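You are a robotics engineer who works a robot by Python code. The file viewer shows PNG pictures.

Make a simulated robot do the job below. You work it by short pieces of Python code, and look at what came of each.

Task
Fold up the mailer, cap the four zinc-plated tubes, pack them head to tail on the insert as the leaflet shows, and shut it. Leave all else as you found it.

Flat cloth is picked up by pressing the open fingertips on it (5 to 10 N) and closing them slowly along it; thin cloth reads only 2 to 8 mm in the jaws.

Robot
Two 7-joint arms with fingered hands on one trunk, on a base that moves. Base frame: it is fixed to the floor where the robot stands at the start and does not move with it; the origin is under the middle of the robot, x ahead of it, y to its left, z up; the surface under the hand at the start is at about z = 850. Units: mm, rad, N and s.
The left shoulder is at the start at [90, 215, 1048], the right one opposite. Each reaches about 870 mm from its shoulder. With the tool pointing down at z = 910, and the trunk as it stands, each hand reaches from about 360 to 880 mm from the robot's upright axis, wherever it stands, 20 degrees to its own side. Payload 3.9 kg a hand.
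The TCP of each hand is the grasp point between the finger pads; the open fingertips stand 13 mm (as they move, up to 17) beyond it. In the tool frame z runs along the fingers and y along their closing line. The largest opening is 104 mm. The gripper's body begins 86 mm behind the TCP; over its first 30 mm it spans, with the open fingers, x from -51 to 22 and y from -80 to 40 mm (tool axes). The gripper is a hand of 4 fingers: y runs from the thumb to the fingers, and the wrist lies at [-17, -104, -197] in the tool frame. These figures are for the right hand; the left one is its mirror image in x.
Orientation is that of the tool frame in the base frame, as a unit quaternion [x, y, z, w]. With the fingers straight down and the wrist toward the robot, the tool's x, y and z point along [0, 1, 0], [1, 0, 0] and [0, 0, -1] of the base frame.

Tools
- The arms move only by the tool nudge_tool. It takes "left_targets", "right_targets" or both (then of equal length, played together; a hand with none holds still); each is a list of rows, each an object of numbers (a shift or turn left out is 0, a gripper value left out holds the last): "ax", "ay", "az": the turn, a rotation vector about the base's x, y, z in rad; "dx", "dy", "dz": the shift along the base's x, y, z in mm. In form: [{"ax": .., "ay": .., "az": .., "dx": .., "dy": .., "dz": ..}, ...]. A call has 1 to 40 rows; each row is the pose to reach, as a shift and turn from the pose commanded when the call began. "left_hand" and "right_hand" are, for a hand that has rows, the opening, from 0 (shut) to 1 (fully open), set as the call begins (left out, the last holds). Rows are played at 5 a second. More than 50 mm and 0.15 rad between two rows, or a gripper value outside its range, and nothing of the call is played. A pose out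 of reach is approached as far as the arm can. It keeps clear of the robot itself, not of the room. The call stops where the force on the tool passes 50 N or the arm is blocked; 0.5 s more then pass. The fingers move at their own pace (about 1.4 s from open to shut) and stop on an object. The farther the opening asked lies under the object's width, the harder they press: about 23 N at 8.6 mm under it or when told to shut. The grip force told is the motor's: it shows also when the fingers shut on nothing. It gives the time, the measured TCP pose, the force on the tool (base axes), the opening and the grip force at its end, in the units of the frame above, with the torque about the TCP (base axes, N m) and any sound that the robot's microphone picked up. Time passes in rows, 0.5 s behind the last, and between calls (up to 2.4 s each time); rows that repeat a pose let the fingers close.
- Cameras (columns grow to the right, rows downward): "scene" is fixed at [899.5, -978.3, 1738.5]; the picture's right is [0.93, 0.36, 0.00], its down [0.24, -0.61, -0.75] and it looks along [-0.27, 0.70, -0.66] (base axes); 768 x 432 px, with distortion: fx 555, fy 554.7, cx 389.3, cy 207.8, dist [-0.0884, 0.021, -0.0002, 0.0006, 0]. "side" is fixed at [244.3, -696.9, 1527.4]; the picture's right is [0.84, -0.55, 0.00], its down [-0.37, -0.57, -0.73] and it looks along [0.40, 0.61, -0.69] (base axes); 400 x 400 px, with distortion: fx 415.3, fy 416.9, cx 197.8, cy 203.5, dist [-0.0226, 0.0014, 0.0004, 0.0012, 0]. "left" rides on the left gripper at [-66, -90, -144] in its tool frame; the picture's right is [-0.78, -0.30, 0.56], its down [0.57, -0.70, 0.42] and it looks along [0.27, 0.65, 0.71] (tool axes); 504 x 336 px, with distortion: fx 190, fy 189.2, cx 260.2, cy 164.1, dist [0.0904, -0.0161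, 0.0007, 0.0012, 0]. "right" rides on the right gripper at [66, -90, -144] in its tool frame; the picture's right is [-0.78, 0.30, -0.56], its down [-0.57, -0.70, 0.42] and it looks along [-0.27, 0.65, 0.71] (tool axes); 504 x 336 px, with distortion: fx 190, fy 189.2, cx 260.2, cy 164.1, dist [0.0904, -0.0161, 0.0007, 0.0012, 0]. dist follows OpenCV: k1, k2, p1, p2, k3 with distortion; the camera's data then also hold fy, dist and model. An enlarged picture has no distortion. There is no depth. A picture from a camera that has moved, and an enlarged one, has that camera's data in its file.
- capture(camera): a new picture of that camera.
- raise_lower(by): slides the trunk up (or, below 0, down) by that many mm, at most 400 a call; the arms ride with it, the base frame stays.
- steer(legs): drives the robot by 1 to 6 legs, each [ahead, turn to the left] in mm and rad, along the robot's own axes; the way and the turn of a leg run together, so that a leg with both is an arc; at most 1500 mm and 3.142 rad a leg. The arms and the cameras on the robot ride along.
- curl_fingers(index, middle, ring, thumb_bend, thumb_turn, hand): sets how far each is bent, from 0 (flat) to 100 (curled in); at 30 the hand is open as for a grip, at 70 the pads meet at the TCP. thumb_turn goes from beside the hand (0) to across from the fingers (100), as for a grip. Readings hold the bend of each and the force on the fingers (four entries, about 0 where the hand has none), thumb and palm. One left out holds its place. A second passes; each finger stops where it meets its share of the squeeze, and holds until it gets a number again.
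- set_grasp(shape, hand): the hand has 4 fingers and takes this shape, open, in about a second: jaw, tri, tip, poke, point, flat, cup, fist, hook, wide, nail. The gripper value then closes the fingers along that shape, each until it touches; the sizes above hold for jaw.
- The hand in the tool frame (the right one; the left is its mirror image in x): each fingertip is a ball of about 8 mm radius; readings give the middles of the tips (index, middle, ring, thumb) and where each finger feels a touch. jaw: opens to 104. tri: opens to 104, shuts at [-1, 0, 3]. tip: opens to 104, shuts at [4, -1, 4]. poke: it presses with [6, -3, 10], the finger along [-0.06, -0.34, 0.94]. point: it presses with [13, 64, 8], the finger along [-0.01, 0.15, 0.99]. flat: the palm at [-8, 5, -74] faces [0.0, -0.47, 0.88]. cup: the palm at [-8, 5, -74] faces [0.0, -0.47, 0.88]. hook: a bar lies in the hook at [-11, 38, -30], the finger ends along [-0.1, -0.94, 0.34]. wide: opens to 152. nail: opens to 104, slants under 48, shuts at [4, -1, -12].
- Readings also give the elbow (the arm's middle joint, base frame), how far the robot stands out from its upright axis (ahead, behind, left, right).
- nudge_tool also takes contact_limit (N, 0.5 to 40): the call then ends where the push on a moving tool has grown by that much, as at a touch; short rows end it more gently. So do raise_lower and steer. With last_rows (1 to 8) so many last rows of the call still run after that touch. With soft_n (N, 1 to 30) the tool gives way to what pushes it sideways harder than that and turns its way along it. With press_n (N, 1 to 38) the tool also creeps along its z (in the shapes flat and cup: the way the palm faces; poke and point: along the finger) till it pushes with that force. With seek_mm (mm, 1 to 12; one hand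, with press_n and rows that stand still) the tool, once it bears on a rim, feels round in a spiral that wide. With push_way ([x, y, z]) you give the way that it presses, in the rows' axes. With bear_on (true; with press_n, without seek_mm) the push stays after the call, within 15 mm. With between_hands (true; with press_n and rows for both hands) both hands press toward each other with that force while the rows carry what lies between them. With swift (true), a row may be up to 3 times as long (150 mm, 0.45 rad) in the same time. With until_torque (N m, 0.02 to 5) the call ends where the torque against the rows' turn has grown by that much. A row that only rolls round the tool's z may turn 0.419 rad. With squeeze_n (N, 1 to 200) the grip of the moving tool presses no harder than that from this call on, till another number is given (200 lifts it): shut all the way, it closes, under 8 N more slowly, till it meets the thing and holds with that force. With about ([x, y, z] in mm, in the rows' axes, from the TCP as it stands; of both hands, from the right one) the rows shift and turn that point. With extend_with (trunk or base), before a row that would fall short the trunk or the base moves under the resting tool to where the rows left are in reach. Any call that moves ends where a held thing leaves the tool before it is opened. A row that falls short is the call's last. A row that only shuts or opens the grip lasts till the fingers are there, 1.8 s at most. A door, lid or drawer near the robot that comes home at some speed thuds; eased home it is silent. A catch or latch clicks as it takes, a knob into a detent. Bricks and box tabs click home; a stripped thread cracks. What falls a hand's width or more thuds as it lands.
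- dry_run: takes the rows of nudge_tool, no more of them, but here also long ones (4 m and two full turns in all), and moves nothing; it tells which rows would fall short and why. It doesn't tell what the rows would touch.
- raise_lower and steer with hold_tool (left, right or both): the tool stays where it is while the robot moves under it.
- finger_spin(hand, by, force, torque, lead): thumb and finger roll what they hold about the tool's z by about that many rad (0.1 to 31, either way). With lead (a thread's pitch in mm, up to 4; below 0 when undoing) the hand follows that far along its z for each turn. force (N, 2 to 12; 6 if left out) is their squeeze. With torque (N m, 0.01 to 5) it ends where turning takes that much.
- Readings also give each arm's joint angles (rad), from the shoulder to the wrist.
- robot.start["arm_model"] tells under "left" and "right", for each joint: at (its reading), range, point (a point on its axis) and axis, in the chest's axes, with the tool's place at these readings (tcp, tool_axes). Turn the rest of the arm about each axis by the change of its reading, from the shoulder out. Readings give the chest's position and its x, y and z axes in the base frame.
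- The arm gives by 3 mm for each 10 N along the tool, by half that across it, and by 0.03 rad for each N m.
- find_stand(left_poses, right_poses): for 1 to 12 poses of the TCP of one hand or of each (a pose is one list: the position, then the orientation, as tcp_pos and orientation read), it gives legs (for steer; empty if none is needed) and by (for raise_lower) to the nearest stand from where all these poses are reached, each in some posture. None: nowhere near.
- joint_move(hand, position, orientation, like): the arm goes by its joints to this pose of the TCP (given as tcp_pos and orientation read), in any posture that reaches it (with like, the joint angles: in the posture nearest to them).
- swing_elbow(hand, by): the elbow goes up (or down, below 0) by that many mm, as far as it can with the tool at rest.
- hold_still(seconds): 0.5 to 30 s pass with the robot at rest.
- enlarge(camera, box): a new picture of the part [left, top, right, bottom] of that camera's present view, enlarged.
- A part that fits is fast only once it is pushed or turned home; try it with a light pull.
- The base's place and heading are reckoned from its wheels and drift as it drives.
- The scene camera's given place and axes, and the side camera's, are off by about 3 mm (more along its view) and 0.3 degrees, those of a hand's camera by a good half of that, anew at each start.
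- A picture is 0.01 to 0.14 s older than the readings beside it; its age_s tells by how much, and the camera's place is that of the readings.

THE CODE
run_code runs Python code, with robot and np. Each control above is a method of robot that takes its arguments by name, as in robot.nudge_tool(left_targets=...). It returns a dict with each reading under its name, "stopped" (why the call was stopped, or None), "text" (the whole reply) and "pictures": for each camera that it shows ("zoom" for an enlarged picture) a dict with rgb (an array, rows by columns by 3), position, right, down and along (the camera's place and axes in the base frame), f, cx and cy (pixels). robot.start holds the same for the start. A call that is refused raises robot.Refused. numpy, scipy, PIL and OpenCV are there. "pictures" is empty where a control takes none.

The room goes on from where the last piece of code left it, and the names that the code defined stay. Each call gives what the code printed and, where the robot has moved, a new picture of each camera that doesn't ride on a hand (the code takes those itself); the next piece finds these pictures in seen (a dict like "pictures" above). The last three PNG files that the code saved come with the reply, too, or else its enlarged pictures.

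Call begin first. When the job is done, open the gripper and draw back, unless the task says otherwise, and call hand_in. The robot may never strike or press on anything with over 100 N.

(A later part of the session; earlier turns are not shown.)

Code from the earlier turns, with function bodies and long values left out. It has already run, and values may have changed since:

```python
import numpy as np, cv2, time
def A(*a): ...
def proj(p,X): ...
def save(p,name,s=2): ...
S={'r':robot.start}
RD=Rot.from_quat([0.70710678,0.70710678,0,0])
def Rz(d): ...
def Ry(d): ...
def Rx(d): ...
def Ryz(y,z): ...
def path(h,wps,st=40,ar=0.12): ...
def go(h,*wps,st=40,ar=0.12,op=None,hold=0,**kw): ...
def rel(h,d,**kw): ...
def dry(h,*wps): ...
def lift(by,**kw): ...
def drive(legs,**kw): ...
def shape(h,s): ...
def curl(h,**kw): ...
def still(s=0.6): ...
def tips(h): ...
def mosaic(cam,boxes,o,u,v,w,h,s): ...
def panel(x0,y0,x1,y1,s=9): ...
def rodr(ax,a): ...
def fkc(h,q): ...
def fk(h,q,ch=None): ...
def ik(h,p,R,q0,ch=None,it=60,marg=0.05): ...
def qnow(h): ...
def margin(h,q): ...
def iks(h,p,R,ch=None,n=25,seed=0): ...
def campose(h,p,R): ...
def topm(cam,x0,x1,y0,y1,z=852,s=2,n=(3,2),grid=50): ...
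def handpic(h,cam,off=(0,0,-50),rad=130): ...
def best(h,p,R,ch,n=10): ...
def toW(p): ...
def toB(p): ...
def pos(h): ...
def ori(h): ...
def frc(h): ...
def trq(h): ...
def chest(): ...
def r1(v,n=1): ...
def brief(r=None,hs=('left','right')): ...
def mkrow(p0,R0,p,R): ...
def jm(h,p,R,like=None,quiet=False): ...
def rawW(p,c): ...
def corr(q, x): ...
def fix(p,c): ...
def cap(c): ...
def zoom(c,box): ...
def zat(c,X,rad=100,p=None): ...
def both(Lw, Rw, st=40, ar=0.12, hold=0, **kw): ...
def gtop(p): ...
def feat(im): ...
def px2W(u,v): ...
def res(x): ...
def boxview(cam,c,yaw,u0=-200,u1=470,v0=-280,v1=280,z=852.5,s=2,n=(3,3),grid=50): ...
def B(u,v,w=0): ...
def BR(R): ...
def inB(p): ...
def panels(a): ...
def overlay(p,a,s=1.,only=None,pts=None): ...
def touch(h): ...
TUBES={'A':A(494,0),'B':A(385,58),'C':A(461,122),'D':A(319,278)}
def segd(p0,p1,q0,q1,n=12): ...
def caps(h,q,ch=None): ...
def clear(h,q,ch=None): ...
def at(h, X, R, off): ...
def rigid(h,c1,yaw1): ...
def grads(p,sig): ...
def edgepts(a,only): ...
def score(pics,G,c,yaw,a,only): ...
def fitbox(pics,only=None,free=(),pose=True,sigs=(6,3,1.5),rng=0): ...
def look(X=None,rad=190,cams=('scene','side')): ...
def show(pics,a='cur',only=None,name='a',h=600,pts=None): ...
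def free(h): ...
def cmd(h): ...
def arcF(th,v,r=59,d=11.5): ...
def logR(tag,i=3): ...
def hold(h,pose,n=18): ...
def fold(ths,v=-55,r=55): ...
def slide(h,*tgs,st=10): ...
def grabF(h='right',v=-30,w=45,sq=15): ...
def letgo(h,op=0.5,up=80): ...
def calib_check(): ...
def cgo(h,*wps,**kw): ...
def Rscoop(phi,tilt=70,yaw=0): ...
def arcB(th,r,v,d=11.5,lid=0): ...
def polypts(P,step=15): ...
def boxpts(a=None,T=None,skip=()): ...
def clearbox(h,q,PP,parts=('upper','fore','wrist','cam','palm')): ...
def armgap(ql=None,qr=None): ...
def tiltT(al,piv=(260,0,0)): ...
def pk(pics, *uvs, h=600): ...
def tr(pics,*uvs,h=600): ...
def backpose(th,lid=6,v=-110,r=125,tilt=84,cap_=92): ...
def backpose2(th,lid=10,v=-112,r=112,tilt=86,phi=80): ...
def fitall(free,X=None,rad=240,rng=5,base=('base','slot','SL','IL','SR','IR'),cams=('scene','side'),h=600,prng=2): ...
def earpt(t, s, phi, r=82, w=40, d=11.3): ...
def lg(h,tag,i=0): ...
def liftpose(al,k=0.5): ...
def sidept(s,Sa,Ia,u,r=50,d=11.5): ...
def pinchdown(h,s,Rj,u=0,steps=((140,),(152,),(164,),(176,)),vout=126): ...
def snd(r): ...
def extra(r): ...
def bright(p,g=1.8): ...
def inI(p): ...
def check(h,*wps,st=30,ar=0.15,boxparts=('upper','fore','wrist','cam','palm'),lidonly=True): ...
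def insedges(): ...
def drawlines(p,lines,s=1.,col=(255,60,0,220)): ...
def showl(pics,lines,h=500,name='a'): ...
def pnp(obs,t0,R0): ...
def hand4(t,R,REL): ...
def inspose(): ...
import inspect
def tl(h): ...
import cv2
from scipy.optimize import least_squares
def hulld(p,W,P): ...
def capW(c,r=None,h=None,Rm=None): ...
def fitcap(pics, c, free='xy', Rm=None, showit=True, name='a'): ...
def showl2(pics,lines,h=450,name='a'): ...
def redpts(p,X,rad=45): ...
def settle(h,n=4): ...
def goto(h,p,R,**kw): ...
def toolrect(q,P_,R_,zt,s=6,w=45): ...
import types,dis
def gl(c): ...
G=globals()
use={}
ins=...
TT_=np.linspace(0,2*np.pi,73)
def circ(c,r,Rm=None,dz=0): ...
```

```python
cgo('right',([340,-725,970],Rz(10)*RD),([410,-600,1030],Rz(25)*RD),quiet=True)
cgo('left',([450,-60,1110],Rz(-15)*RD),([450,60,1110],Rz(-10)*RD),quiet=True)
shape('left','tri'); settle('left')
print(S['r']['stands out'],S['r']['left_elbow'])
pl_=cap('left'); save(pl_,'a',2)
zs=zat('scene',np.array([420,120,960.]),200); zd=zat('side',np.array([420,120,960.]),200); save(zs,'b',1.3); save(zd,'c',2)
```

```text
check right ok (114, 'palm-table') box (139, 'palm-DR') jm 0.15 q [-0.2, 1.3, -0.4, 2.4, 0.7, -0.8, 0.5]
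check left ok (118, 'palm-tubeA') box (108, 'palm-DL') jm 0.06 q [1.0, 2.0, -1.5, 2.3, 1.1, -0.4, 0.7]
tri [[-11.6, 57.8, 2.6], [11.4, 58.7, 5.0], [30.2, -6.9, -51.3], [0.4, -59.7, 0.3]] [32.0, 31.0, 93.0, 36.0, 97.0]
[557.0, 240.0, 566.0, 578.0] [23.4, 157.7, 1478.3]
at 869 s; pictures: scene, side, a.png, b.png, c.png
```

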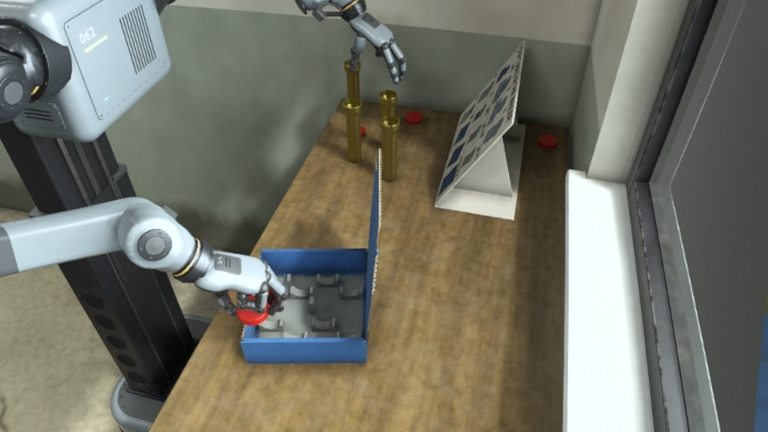

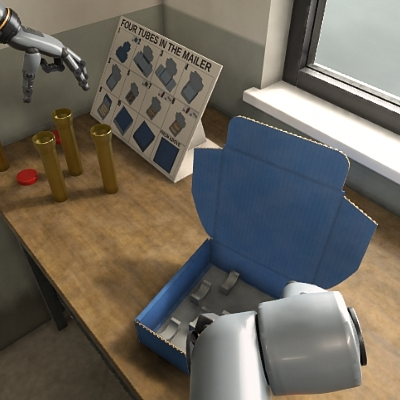

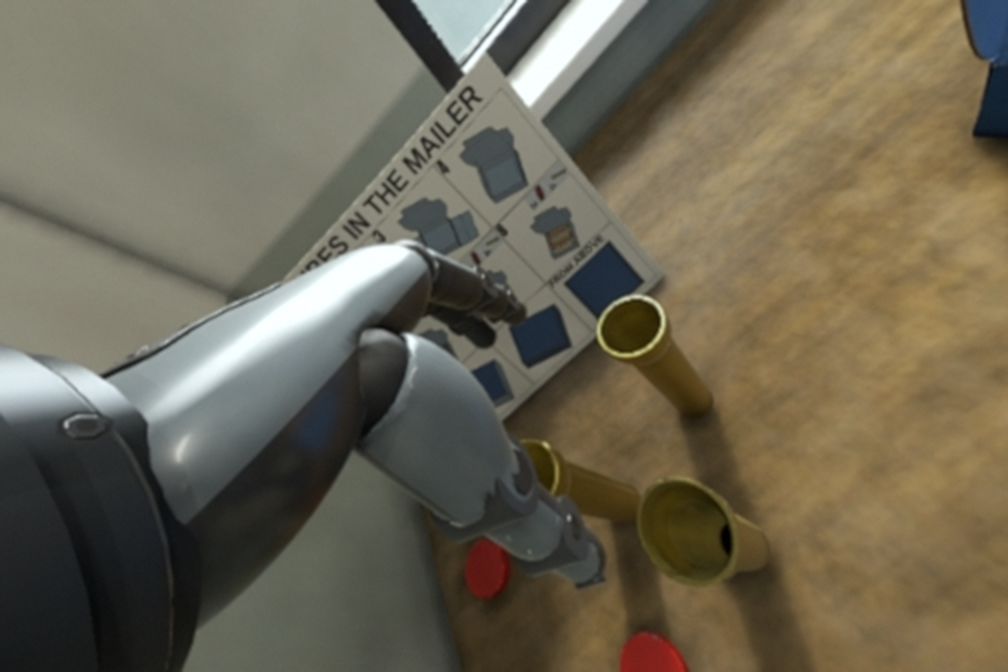

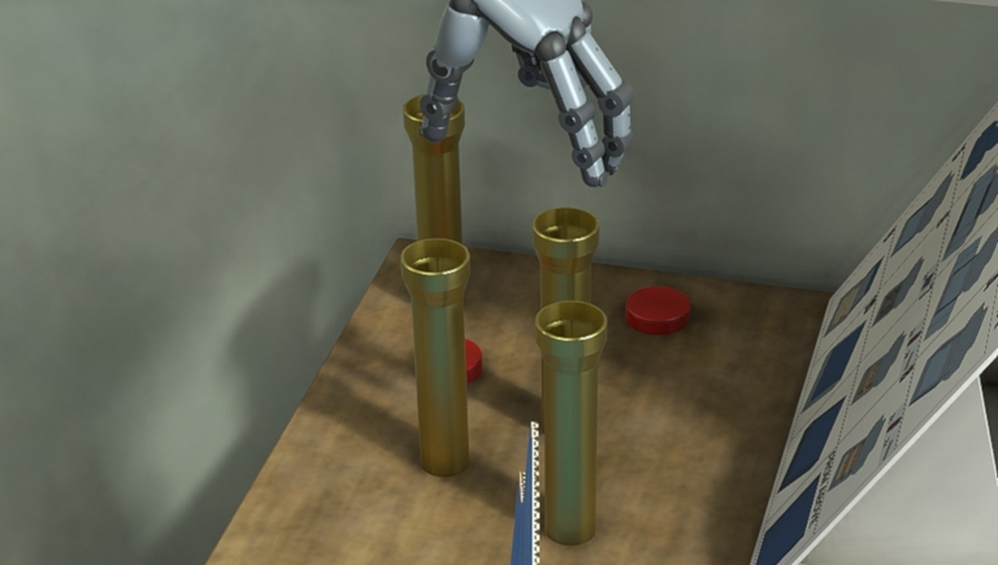

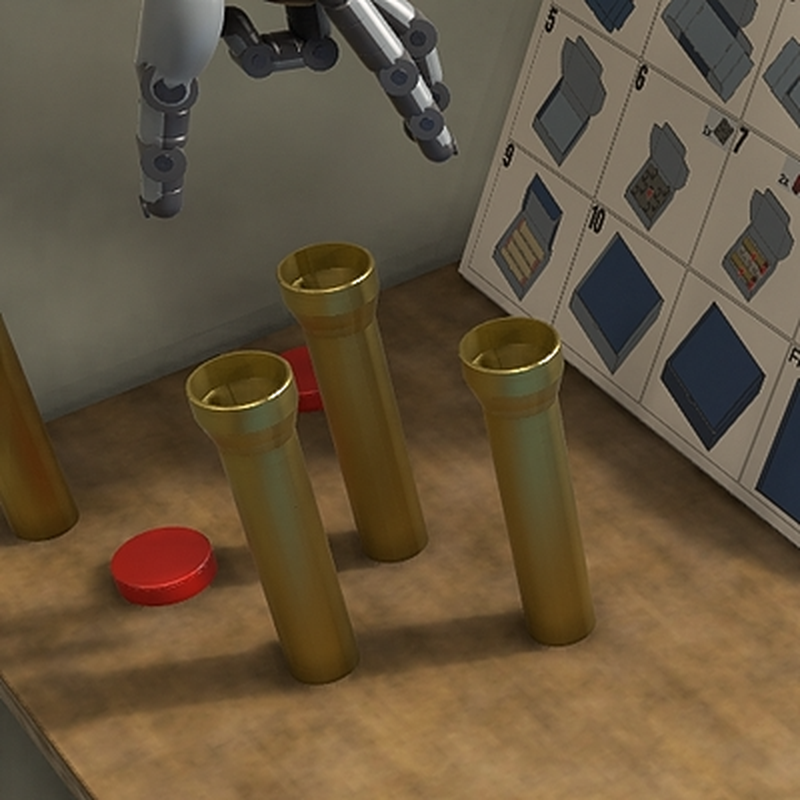

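```python
from scipy.ndimage import map_coordinates, gaussian_filter
TB=dict(H=168.,Rf=23.5,Rb=17.5,hf=14.,hc=27.)
def tubeedges(p,c,T=None,parts=('rim','fl','body','bot'),Rm=None):
    # silhouette samples: points and tangents (W); c = centre of the tube's foot
    T=T or TB; cam=p['position']-c
    if Rm is not None: cam=Rm.inv().apply(cam)
    az=np.arctan2(cam[1],cam[0]); d=np.hypot(cam[0],cam[1]); P=[];D=[]
    def arc(r,z_,a0,a1,n):
        t=az+np.radians(np.linspace(a0,a1,n)); P.append(np.c_[r*np.cos(t),r*np.sin(t),0*t+z_]); D.append(np.c_[-np.sin(t),np.cos(t),0*t])
    def sides(r,z0,z1,n):
        if d<=r: return
        for s_ in (1,-1):
            t=az+s_*np.arccos(r/d); zz=np.linspace(z0,z1,n); P.append(np.c_[0*zz+r*np.cos(t),0*zz+r*np.sin(t),zz]); D.append(np.tile([0,0,1.],(n,1)))
    if 'rim' in parts: arc(T['Rf'],T['H'],90,270,24)
    if 'near' in parts: arc(T['Rf'],T['H'],-80,80,20)
    if 'fl' in parts: sides(T['Rf'],T['H']-T['hf']+2,T['H']-1,6)
    if 'body' in parts: sides(T['Rb'],5,T['H']-50,14)
    if 'bot' in parts: arc(T['Rb'],0,-80,80,14)
    P=np.vstack(P); D=np.vstack(D)
    if Rm is not None: P=Rm.apply(P); D=Rm.apply(D)
    return P+c,D
def edgeobs(p,W,D,rng_mm):
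    uv=proj(p,W); t=proj(p,W+D*0.3)-uv; t/=np.linalg.norm(t,axis=1)[:,None]+1e-9; n=np.c_[t[:,1],-t[:,0]]
    sc=p['f']/np.linalg.norm(W-p['position'],axis=1); ss=np.linspace(-1,1,41)
    if '_g' not in p: p['_g']=gaussian_filter(np.sqrt(p['rgb'].astype(float)+4),(0.9,0.9,0))
    im=p['_g']; off=ss[None]*(rng_mm*sc)[:,None]
    def smp(o): 
        out=0
        for k in (-1.5,0,1.5):
            q=uv[:,None]+o[...,None]*n[:,None]+k*t[:,None]
            out=out+np.stack([map_coordinates(im[...,ch],[q[...,1],q[...,0]],order=1,mode='nearest') for ch in range(3)],-1)
        return out/3
    dd=smp(off+0.8)-smp(off-0.8); m=dd.mean(-1,keepdims=True)
    g=np.sqrt((m[...,0]**2)+6*((dd-m)**2).sum(-1))*np.exp(-0.5*ss**2)
    i=g.argmax(1); k=np.arange(len(i)); H_,W_=im.shape[:2]
    ok=(i>0)&(i<40)&(uv[:,0]>2)&(uv[:,0]<W_-3)&(uv[:,1]>2)&(uv[:,1]<H_-3)
    return uv+off[k,i][:,None]*n,n,np.minimum(g[k,i],0.6)*ok,sc
def fittube(pics,c,free=('x','y'),parts=('rim','fl','body','bot'),rngs=(5,2.5,1.2),showit=True,name='a',Rm=None,quiet=False):
    base=dict(TB,x=c[0],y=c[1],z=c[2] if len(c)>2 else 850.,a=0.,b=0.)
    def un(v):
        T=dict(base); T.update(zip(free,v)); R_=Rx(T['a'])*Ry(T['b']); return T,np.array([T['x'],T['y'],T['z']]),(R_ if Rm is None else R_*Rm)
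    v=np.array([base[k] for k in free],float)
    for rg in rngs:
        T,cc,R_=un(v); O=[edgeobs(p,*tubeedges(p,cc,T,parts,R_),rg) for p in pics]
        def res(v):
            T,cc,R_=un(v); return np.concatenate([((proj(p,tubeedges(p,cc,T,parts,R_)[0])-o[0])*o[1]).sum(1)/o[3]*np.sqrt(o[2]/0.6) for p,o in zip(pics,O)])
        s_=least_squares(res,v,loss='cauchy',f_scale=rg/4); v=s_.x
    T,cc,R_=un(v)
    if not quiet: print('tube',{k:round(float(T[k]),1) for k in free},'med',round(np.median(abs(s_.fun)),2))
    if showit: showl2(pics,tubelines(cc,T,R_),name=name)
    return T
def tubelines(cc,T=None,R_=None):
    T=T or TB
    return [circ(cc,T['Rf'],R_,T['H']),circ(cc,T['Rf'],R_,T['H']-T['hf']),circ(cc,T['Rb'],R_,T['H']-T['hc']),circ(cc,T['Rb'],R_,0)]
PT={}
for k in 'AB':
    X_=np.r_[TUBES[k],940]; PT[k]=[zat(cm,X_,110) for cm in ('scene','side','left')]
    for p_ in PT[k]: fittube([p_],TUBES[k],showit=False)
    fittube(PT[k],TUBES[k],free=('x','y','H','Rf','Rb'),name='a' if k=='A' else 'b')
```

```text
tube {'x': 493.9, 'y': -0.7} med 0.17
tube {'x': 496.3, 'y': 1.3} med 0.14
tube {'x': 496.6, 'y': -2.2} med 0.17
tube {'x': 494.0, 'y': -3.7, 'H': 171.7, 'Rf': 23.4, 'Rb': 18.2} med 0.15
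tube {'x': 390.3, 'y': 57.5} med 0.22
tube {'x': 388.0, 'y': 58.5} med 0.14
tube {'x': 386.2, 'y': 57.2} med 0.18
tube {'x': 387.9, 'y': 59.2, 'H': 166.5, 'Rf': 24.4, 'Rb': 17.2} med 0.19
at 874 s; pictures: a.png, b.png
```

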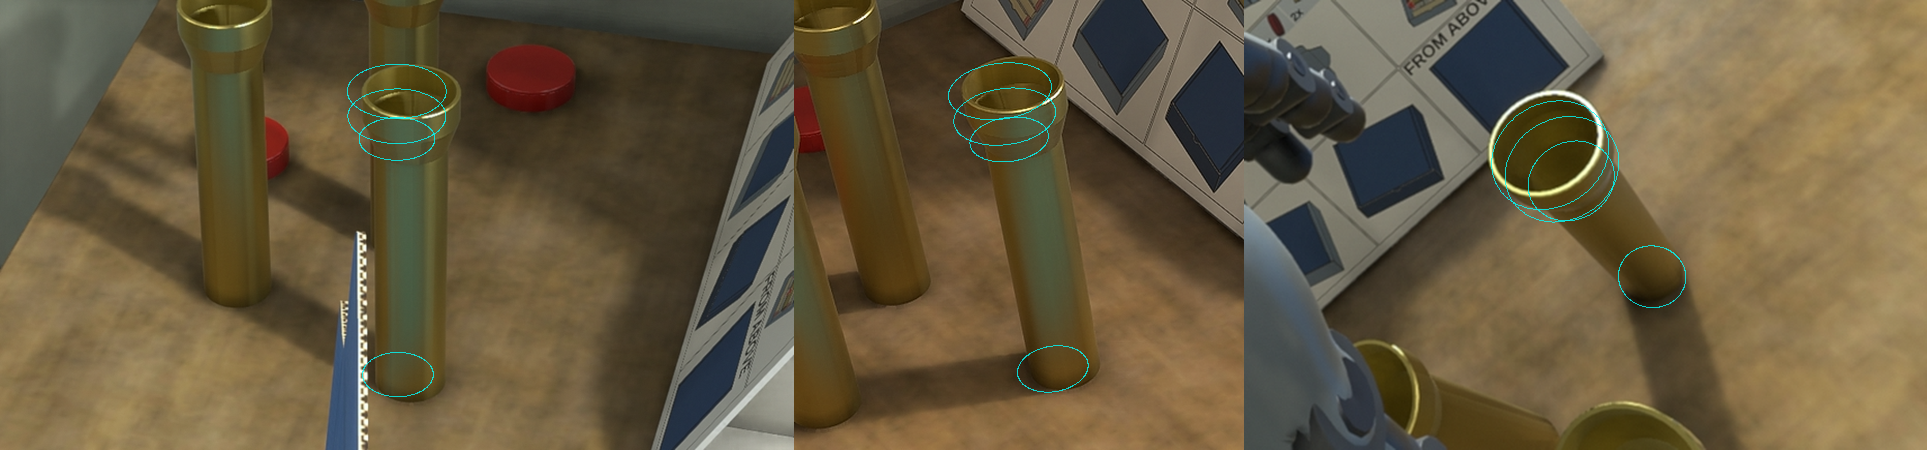

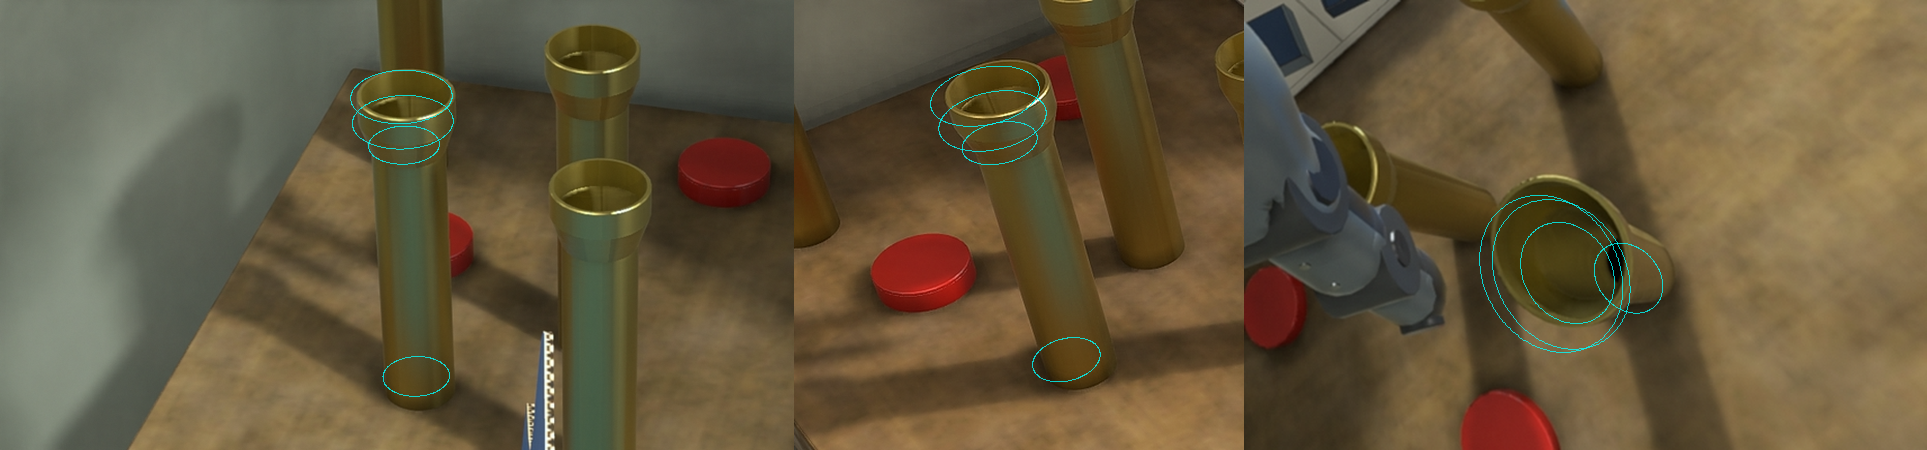

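```python
from scipy.optimize import minimize
def gradim(p,sg):
    key=('_gr',sg)
    if key not in p:
        im=np.sqrt(p['rgb'].astype(float)+4); m=im.mean(-1,keepdims=True); im=np.concatenate([m,(im-m)*2.0],-1)
        p[key]=(gaussian_filter(im,(sg,sg,0),order=(0,1,0))*sg,gaussian_filter(im,(sg,sg,0),order=(1,0,0))*sg)
    return p[key]
def escore(p,W,D,sg=1.0,duv=(0,0)):
    uv=proj(p,W); t=proj(p,W+D*0.3)-uv; t/=np.linalg.norm(t,axis=1)[:,None]+1e-9; gx,gy=gradim(p,sg); uv=uv+duv
    mp=uv.astype(np.float32)[None]
    a_=cv2.remap(gx,mp[...,0],mp[...,1],cv2.INTER_LINEAR)[0]; b_=cv2.remap(gy,mp[...,0],mp[...,1],cv2.INTER_LINEAR)[0]
    g=np.linalg.norm(a_*t[:,1:2]-b_*t[:,0:1],axis=1)
    return (g/(g+0.35)).mean()
def fittube(pics,c,free=('x','y'),parts=('rim','fl','body','bot'),rng=10,showit=True,name='a',Rm=None,quiet=False,**ini):
    base=dict(TB,x=c[0],y=c[1],z=c[2] if len(c)>2 else 850.,a=0.,b=0.); base.update(ini)
    def un(v):
        T=dict(base); T.update(zip(free,v)); R_=Rx(T['a'])*Ry(T['b']); return T,np.array([T['x'],T['y'],T['z']]),(R_ if Rm is None else R_*Rm)
    def f(v,sg):
        T,cc,R_=un(v); return -np.mean([escore(p,*tubeedges(p,cc,T,parts,R_),sg) for p in pics])
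    v=np.array([base[k] for k in free],float)
    if rng:
        T,cc,R_=un(v); E=[tubeedges(p,cc,T,parts,R_) for p in pics]; g=np.arange(-rng,rng+.1,0.8)
        best=max((np.mean([escore(p,e[0]+[i,j,0],e[1],1.6) for p,e in zip(pics,E)]),i,j) for i in g for j in g); v[:2]+=best[1:]
    for sg in (1.6,1.0):
        s_=minimize(f,v,args=(sg,),method='Nelder-Mead',options=dict(initial_simplex=np.vstack([v,v+np.eye(len(v))*0.8]),xatol=0.03,fatol=1e-4)); v=s_.x
    T,cc,R_=un(v)
    if not quiet: print('tube',{k:round(float(T[k]),1) for k in free},'score',round(-s_.fun,2))
    if showit: showl2(pics,tubelines(cc,T,R_),name=name)
    return T
for k in 'AB':
    for p_ in PT[k]:
        T_=fittube([p_],TUBES[k],showit=False); fittube([p_],[T_['x'],T_['y']],free=('x','y','H','Rf','Rb'),rng=0,showit=False)
    fittube(PT[k],TUBES[k],free=('x','y','H','Rf','Rb'),name='a' if k=='A' else 'b')
```

```text
tube {'x': 499.7, 'y': 1.6} score 0.56
tube {'x': 499.7, 'y': 1.7, 'H': 169.4, 'Rf': 23.4, 'Rb': 17.5} score 0.56
tube {'x': 503.6, 'y': 1.8} score 0.61
tube {'x': 503.1, 'y': 1.1, 'H': 169.3, 'Rf': 23.4, 'Rb': 18.0} score 0.63
tube {'x': 498.8, 'y': -5.7} score 0.68
tube {'x': 497.8, 'y': -5.5, 'H': 172.2, 'Rf': 21.8, 'Rb': 17.7} score 0.72
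tube {'x': 500.3, 'y': -5.4, 'H': 173.7, 'Rf': 22.4, 'Rb': 18.1} score 0.63
tube {'x': 390.5, 'y': 57.5} score 0.59
tube {'x': 390.9, 'y': 56.2, 'H': 168.8, 'Rf': 23.7, 'Rb': 17.8} score 0.61
tube {'x': 394.4, 'y': 59.2} score 0.62
tube {'x': 394.3, 'y': 59.2, 'H': 168.1, 'Rf': 23.7, 'Rb': 18.0} score 0.65
tube {'x': 389.7, 'y': 50.1} score 0.57
tube {'x': 389.6, 'y': 50.1, 'H': 169.2, 'Rf': 23.3, 'Rb': 17.9} score 0.59
tube {'x': 391.9, 'y': 50.4, 'H': 173.0, 'Rf': 22.8, 'Rb': 18.0} score 0.57
at 874 s; pictures: a.png, b.png
```

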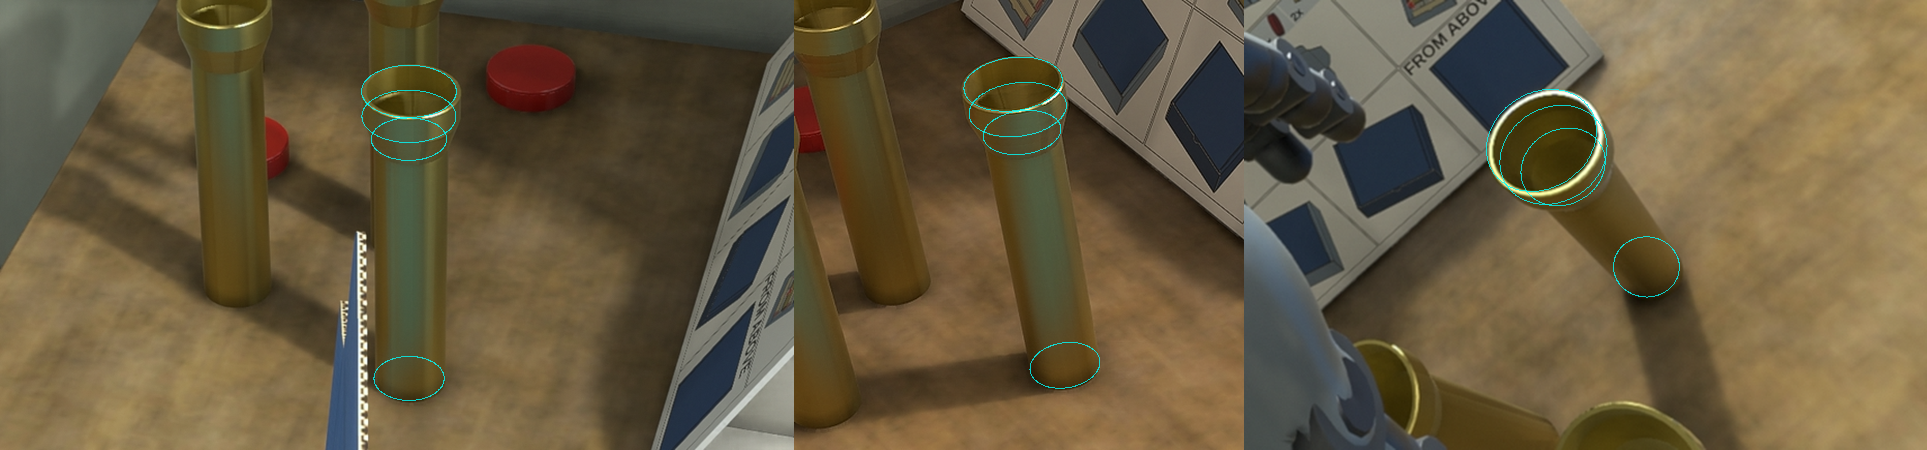

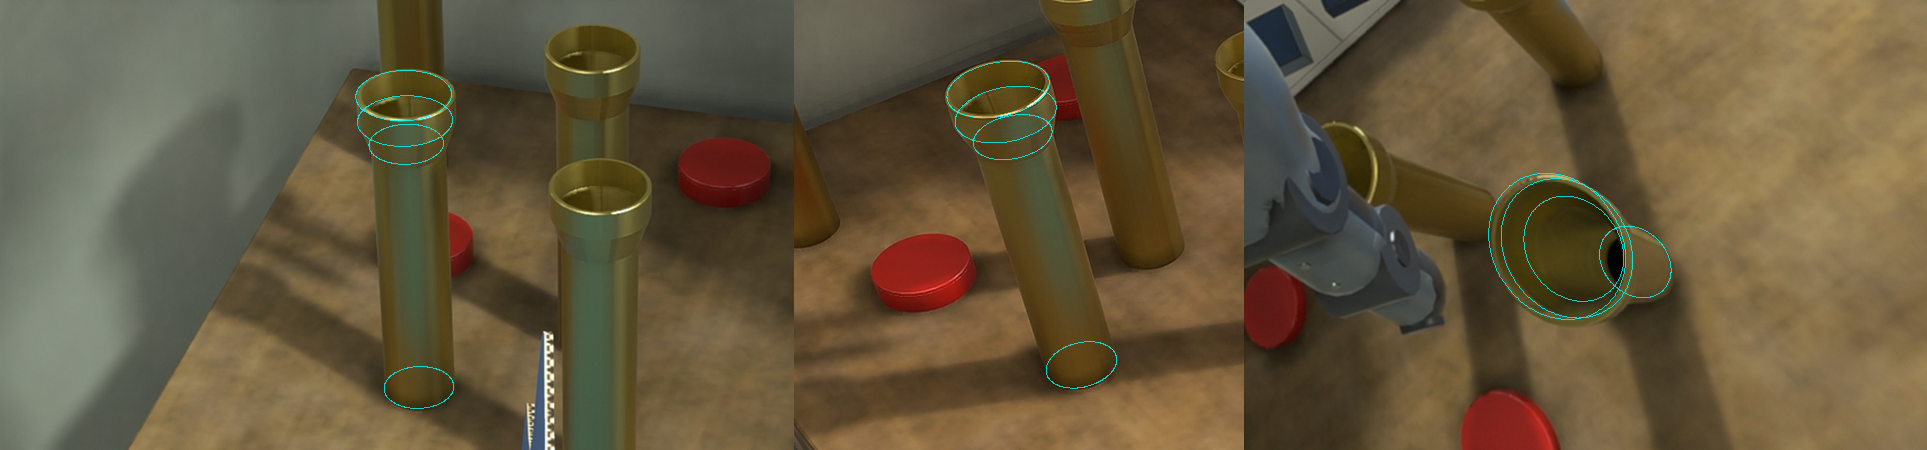

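```python
TB.update(H=169.,Rf=23.5,Rb=17.9)
TUBES['A']=A(498.8,-5.7); TUBES['B']=A(389.7,50.1)
pc=zat('left',np.r_[TUBES['C'],940],110); T_=fittube([pc],TUBES['C']+[3,-6],name='a')
for yaw in (0,15,30): check('left',([520,270,1100],Rz(yaw)*RD))
for yaw in (40,55,70): check('right',([410,-400,1060],Rz(35)*RD),([430,-200,1080],Rz(yaw)*RD),([499,-5,1080],Rz(yaw)*RD),([499,-5,1040],Rz(yaw)*RD))
```

```text
tube {'x': 466.2, 'y': 113.6} score 0.49
check left ok (71, 'fore-wall') box (340, 'palm-DL') jm 0.31 q [0.9, 1.7, -1.4, 1.5, 2.0, -0.5, -0.2]
check left ok (81, 'palm-wall') box (341, 'palm-DL') jm 0.3 q [0.9, 1.8, -1.4, 1.6, 1.5, -0.5, 0.5]
check left ok (78, 'palm-wall') box (342, 'palm-DL') jm 0.3 q [0.9, 1.8, -1.4, 1.7, 1.2, -0.5, 1.0]
check right ok (49, 'palm-tubeA') box (65, 'palm-DL') jm 0.05 q [1.2, -0.4, -1.2, 0.8, 0.6, -1.0, 0.8]
check right ok (49, 'palm-tubeA') box (66, 'palm-DL') jm 0.07 q [1.2, -0.3, -1.1, 0.8, 0.7, -0.9, 0.4]
check right ok (49, 'palm-tubeA') box (67, 'palm-DL') jm 0.06 q [1.3, -0.3, -1.1, 0.7, 1.0, -0.8, -0.1]
at 876 s; pictures: a.png
```

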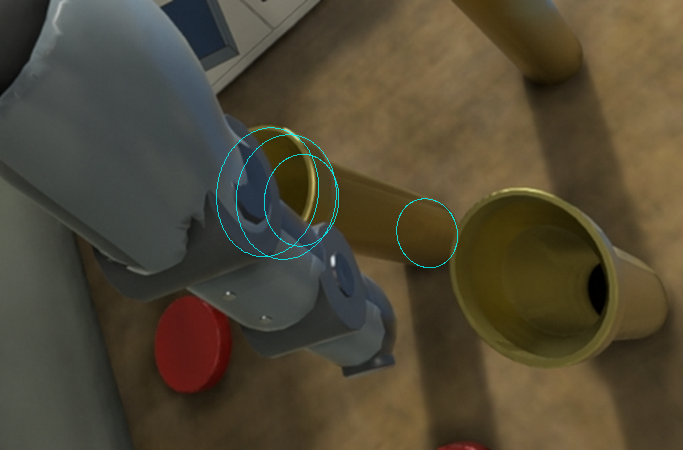

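```python
TUBES['C']=A(466.2,113.6)
cgo('left',([500,230,1110],Rz(10)*RD),quiet=True); settle('left')
print(S['r']['stands out'],S['r']['left_elbow'])
dry('right',([410,-400,1060],Rz(35)*RD),([420,-200,1080],Rz(55)*RD),([499,-5,1080],Rz(55)*RD),([499,-5,1020],Rz(55)*RD))
pl_=cap('left'); save(pl_,'a',2)
```

```text
check left ok (119, 'palm-tubeC') box (343, 'palm-DL') jm 0.3 q [0.9, 1.9, -1.4, 1.8, 1.5, -0.4, 0.5]
[606.0, 240.0, 632.0, 578.0] [64.9, 167.7, 1451.3]
right hand would fall short: row 4 (row 4: the arm would meet the robot's body; short by 19.0 mm and 0.0 rad; the last pose is in reach with the trunk moved by -50.0 mm; with extend_with the robot looks for a place from which the rows are in reach)
right fingertips at the last pose, as now bent (base frame): [[502.0, 92.0, 1015.0], [520.0, 83.0, 1015.0], [520.0, 43.0, 1083.0], [483.0, 34.0, 1016.0]]
at 882 s; pictures: scene, side, a.png
```

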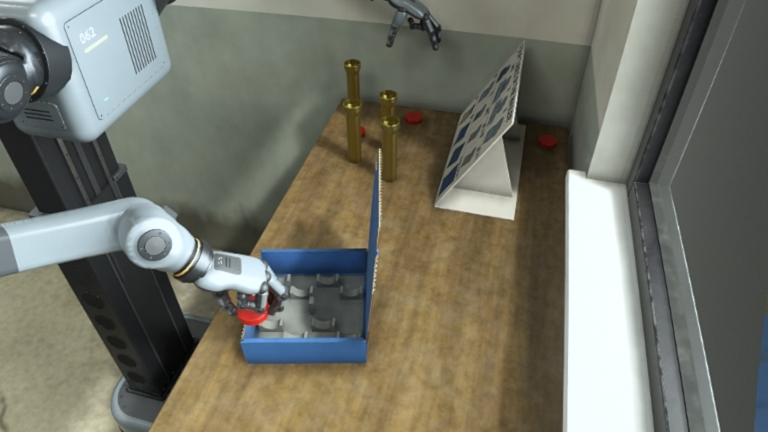

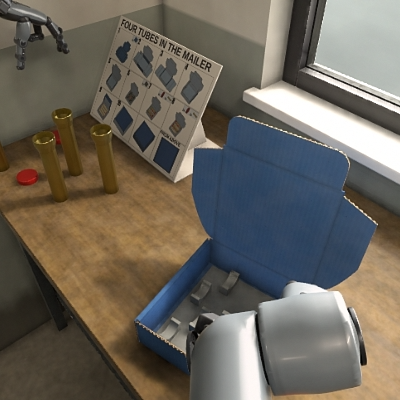

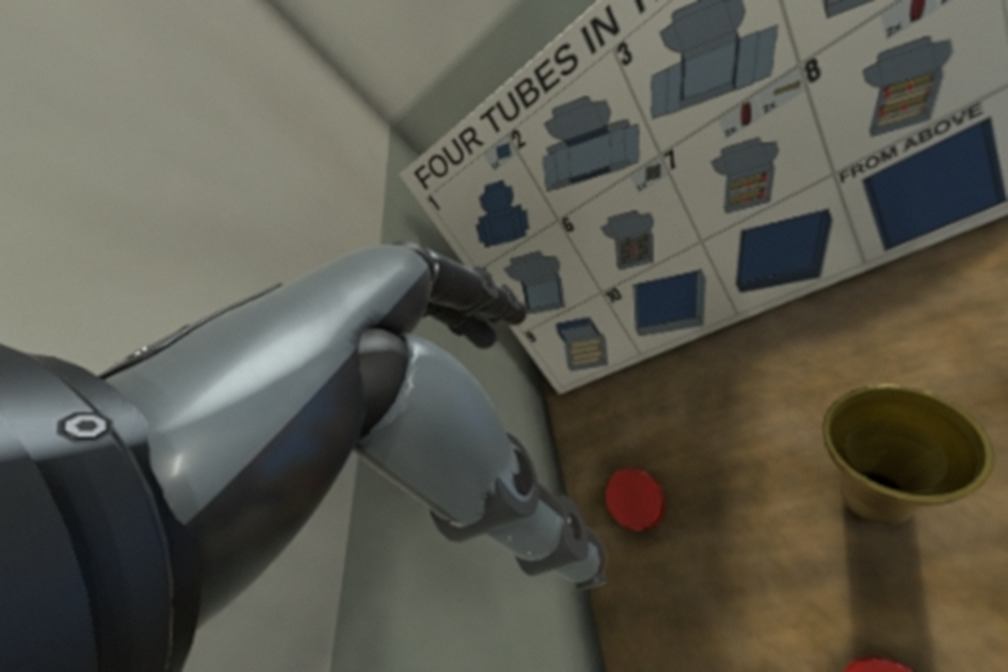

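```python
z_=zoom('left',[325,15,485,125]); save(z_,'a',2)
z_=zoom('left',[270,95,430,200]); save(z_,'b',2)
from scipy.spatial.transform import Rotation as Rot_
def Rh(h,psi,flip=False):
    zz=np.array([np.cos(np.radians(psi)),np.sin(np.radians(psi)),0]); xx=np.array([0,0,1. if (h=='right')!=flip else -1.])
    return Rot_.from_matrix(np.c_[xx,np.cross(zz,xx),zz])
ch0=chest(); print(ch0)
r_=iks('left',A(390,50,942),Rh('left',0)); print(type(r_),len(r_),r_[:2])
```

```text
(array([ -28.2, -341.9, 1373. ]), array([[ 1.,  0.,  0.],
       [-0.,  1., -0.],
       [-0.,  0.,  1.]]))
<class 'list'> 14 [array([ 0.7,  1. , -1.9,  1.7,  2.6,  1.9,  1. ]), array([-0.5, -0.3,  0.2,  1.7,  0.4,  0.5,  1.1])]
at 884 s; pictures: a.png, b.png
```

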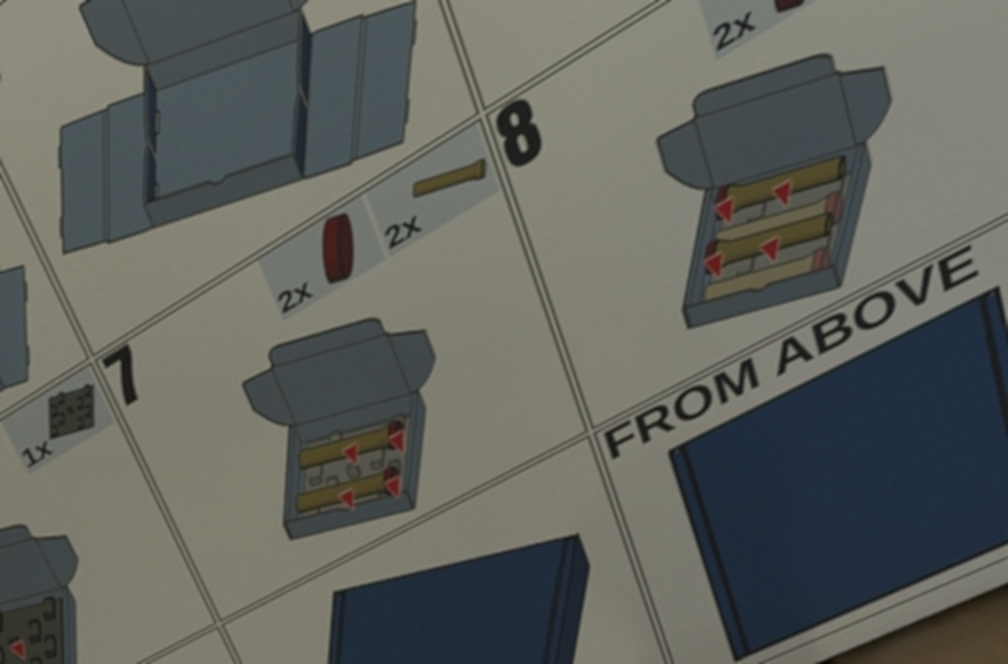

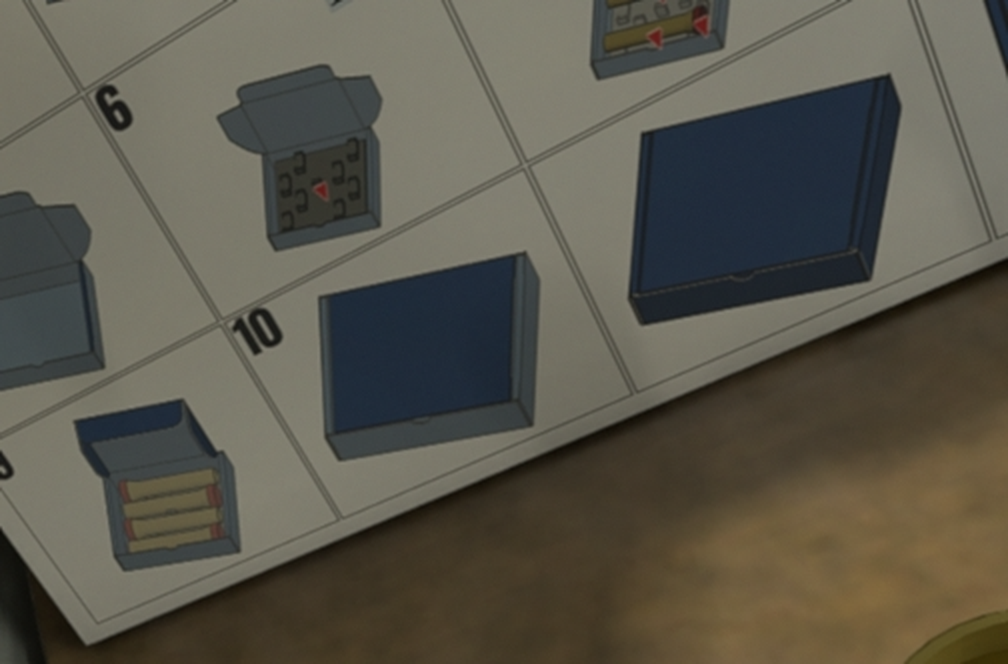

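```python
for h in ('left','right'): print([ (round(j['range'][0],1),round(j['range'][1],1)) for j in robot.start['arm_model'][h]['joints']] if isinstance(robot.start['arm_model'][h],dict) and 'joints' in robot.start['arm_model'][h] else robot.start['arm_model'][h])
f_=fk('left',qnow('left')); print(type(f_),len(f_)); print([np.shape(x_) if not hasattr(x_,'as_quat') else 'R' for x_ in f_])
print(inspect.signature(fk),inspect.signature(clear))
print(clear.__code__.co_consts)
```

```text
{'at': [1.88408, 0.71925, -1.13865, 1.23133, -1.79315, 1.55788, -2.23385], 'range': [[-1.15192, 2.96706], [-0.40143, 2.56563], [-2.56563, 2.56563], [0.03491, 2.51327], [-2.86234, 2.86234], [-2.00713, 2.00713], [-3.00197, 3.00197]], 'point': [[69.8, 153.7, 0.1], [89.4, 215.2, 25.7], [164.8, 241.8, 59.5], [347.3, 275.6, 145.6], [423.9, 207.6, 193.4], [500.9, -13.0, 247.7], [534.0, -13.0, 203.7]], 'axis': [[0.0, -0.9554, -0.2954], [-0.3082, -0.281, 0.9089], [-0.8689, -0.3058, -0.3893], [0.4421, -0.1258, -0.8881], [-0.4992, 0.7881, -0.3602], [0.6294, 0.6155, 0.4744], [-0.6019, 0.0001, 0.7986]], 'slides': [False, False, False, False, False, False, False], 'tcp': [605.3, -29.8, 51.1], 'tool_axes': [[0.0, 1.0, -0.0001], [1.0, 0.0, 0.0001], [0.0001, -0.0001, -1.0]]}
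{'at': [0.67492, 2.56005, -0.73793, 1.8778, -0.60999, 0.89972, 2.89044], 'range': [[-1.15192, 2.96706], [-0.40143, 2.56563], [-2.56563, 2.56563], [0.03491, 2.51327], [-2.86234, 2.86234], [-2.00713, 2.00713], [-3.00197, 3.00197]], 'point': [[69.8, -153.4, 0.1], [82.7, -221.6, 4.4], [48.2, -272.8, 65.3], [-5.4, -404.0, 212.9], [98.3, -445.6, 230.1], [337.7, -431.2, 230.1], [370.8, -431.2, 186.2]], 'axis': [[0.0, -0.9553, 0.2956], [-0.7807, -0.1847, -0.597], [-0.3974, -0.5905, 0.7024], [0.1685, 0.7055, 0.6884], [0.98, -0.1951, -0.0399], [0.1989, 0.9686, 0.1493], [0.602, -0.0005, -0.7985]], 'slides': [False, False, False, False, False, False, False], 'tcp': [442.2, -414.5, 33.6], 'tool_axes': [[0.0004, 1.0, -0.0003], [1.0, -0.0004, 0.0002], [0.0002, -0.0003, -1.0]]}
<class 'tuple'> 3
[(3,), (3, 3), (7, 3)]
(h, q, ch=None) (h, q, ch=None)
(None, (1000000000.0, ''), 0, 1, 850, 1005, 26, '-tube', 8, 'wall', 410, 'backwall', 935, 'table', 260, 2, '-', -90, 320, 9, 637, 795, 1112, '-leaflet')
at 884 s; pictures: none, as the robot has not moved
```

```python
def chz(z_,x_=None,y_=None):
    c,R_=chest(); c=c.copy(); c[2]=z_
    if x_ is not None: c[0]=x_
    if y_ is not None: c[1]=y_
    return (c,R_)
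def best(h,p,R,ch=None,n=14,top=1,tag=''):
    sol=iks(h,np.array(p,float),R,ch=ch,n=n); out=[]
    for q in sol:
        c=clear(h,q,ch); m=margin(h,q).min(); J=fk(h,q,ch)[2]; out.append((min(m*150,c[0]),m,c,q,J[3]))
    out.sort(key=lambda t:-t[0])
    for o in out[:top]: print(tag,h,'m',round(o[1],2),o[2],'q',r1(o[3],1),'elbow',r1(o[4],0))
    if not out: print(tag,h,'none')
    return out
TU0=dict(TUBES); TUBES.clear()
for zc in (1200,1370):
    for psi in (-10,15): best('left',[390,50,945],Rh('left',psi),chz(zc),tag=f'B z{zc} psi{psi}')
    for psi in (40,70): best('left',[390,50,955],Rh('left',psi,True),chz(zc),tag=f'Bflip z{zc} psi{psi}')
    for psi in (50,70,90): best('right',[400,-180,945],Rh('right',psi),chz(zc),tag=f'St z{zc} psi{psi}')
TUBES.update(TU0)
```

```text
B z1200 psi-10 left m 0.36 (30, 'wrist-table') q [-0.8, 0.3, 0.1, 2.1, -1.9, -0.4, -2.4] elbow [-156.0, -59.0, 990.0]
B z1200 psi15 left m 0.29 (30, 'wrist-table') q [-0.3, 1.0, -0.7, 2.1, -1.0, -1.7, -2.7] elbow [-14.0, 116.0, 1038.0]
Bflip z1200 psi40 left m 0.29 (29, 'cam-table') q [0.7, 1.8, -1.9, 2.2, -1.3, -1.3, 1.1] elbow [72.0, 165.0, 1257.0]
Bflip z1200 psi70 left m 0.21 (13, 'cam-table') q [0.6, 1.5, -1.6, 2.3, -0.7, -1.8, 0.8] elbow [121.0, 161.0, 1172.0]
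St z1200 psi50 right m 0.25 (30, 'wrist-table') q [-0.5, -0.2, -0.9, 2.0, 1.6, 0.4, -0.5] elbow [-77.0, -489.0, 943.0]
St z1200 psi70 right m 0.23 (30, 'wrist-table') q [-0.3, 0.1, -0.8, 1.8, -2.0, -0.1, -2.8] elbow [-14.0, -564.0, 914.0]
St z1200 psi90 right m 0.66 (26, 'fore-table') q [0.2, 0.5, -0.9, 1.8, -2.2, -0.1, -2.0] elbow [132.0, -678.0, 947.0]
B z1370 psi-10 left m 0.22 (30, 'wrist-table') q [0.6, 1.1, -1.8, 1.8, 2.4, 1.8, 1.0] elbow [167.0, 119.0, 1251.0]
B z1370 psi15 left m 0.57 (30, 'wrist-table') q [-0.3, 0.5, -0.6, 1.4, -1.4, -1.4, -2.4] elbow [-30.0, 15.0, 1122.0]
Bflip z1370 psi40 left m 0.55 (29, 'cam-table') q [0.4, 1.3, -1.8, 1.6, -1.3, -1.5, 1.2] elbow [119.0, 147.0, 1278.0]
Bflip z1370 psi70 left m 0.21 (13, 'cam-table') q [0.5, 1.1, -1.8, 1.7, -0.7, -1.8, 1.0] elbow [151.0, 115.0, 1231.0]
St z1370 psi50 right m 0.36 (30, 'wrist-table') q [-0.1, -0.0, -0.9, 1.0, -2.2, -0.9, -2.4] elbow [40.0, -529.0, 1082.0]
St z1370 psi70 right m 0.32 (30, 'wrist-table') q [-0.3, -0.1, -0.8, 1.4, 0.4, 0.4, 1.0] elbow [-13.0, -517.0, 1088.0]
St z1370 psi90 right m 0.78 (26, 'fore-table') q [0.3, 0.4, -1.3, 1.5, 1.2, 0.5, 0.9] elbow [143.0, -639.0, 1107.0]
at 884 s; pictures: none, as the robot has not moved
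```

```python
Rc1=Rz(50)*RD
cgo('right',([400,-400,1030],Rz(35)*RD),([400,-170,1030],Rc1),([400,-170,885],Rc1),quiet=True); settle('right')
print(r1(pos('right')), S['r']['right_opening'])
go('right',([400,-170,858],Rc1),st=4,contact_limit=2.5); print(r1(tips('right')))
```

```text
check right ok (73, 'palm-table') box (77, 'palm-DL') jm 0.11 q [0.5, 0.2, -1.3, 1.5, 0.2, -0.9, 0.6]
[402.4, -169.5, 885.5] 42.8
t 892.6 stopped: stopped in row 7 (right hand): the force on the tool changed by as much as was asked; the commanded pose now lies on the row's line, as far along as the tool got
  right p [401.7, -169.2, 862.8] y [0.64, 0.77, 0.0] z [0.0, 0.0, -1.0] F [0.1, 0.2, 0.3] op 42.5 g 15.8 ff [8.5, 8.0, 0.0, 0.0, 15.5, 0.0]
   right_touch : [[8.0, 25.6, 3.9], [-10.1, 25.3, 3.3], None, [-0.9, -24.2, 2.2]]
   stopped in row 7 (right hand) : the force on the tool changed by as much as was asked; the commanded pose now lies on the row's line, as far along as the tool got
[[413.5, -139.9, 859.3], [429.8, -152.2, 859.4], [420.9, -193.0, 926.4], [382.5, -192.0, 861.0]]
at 893 s; pictures: scene, side
```

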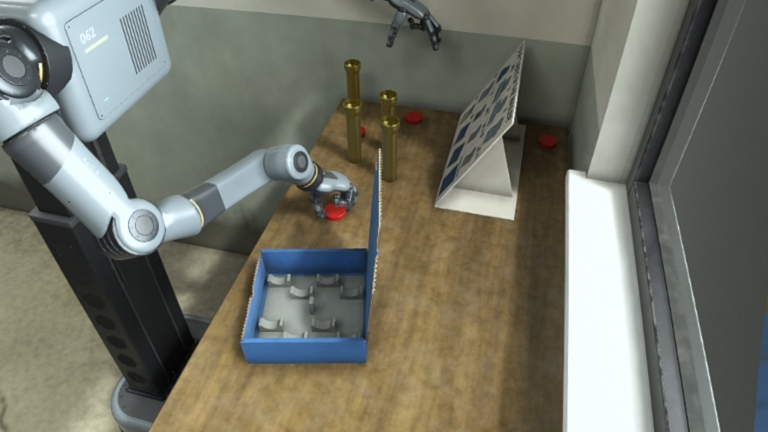

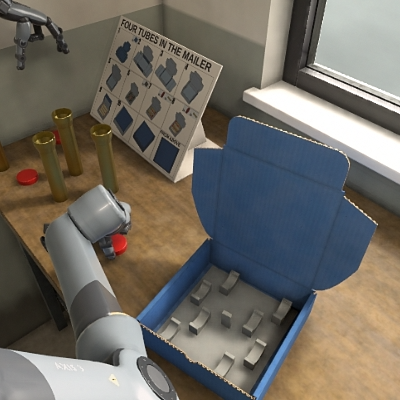

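```python
go('right',None,hold=4,op=0.7,quiet=True)
cgo('right',([400,-170,1000],Rc1),([410,-420,1030],Rz(35)*RD),quiet=True)
CAPS={1:A(401.5,-170,850)}
x3=fitcap([zat('left',A(500,285,858),60)],[500,285,850],'xy',name='a')
zz_=zat('left',np.r_[TUBES['C'],960],90); fittube([zz_],TUBES['C'],name='b',rng=6)
for yaw in (0,10,20): check('left',([x3[0],x3[1],1050],Rz(yaw)*RD),([x3[0],x3[1],863],Rz(yaw)*RD))
```

```text
check right ok (78, 'palm-table') box (70, 'palm-DL') jm 0.18 q [0.2, 0.9, -0.8, 2.3, 0.4, -1.1, 0.6]
cap [502.5, 278.2, 850.0, 26.0, 14.3, 0.0, 0.0] inl 0.96
tube {'x': 466.2, 'y': 112.3} score 0.5
check left ok (17, 'fore-tubeD') box (1000000000.0, '') jm 0.59 q [0.6, 1.2, -1.1, 0.8, 2.3, -0.4, -0.8]
check left ok (17, 'fore-tubeD') box (1000000000.0, '') jm 0.74 q [0.6, 1.2, -1.3, 1.0, 1.9, -0.2, -0.2]
check left ok (20, 'fore-tubeD') box (1000000000.0, '') jm 0.73 q [0.5, 1.3, -1.4, 1.0, 0.9, -0.1, 1.1]
at 901 s; pictures: scene, side, a.png, b.png
```

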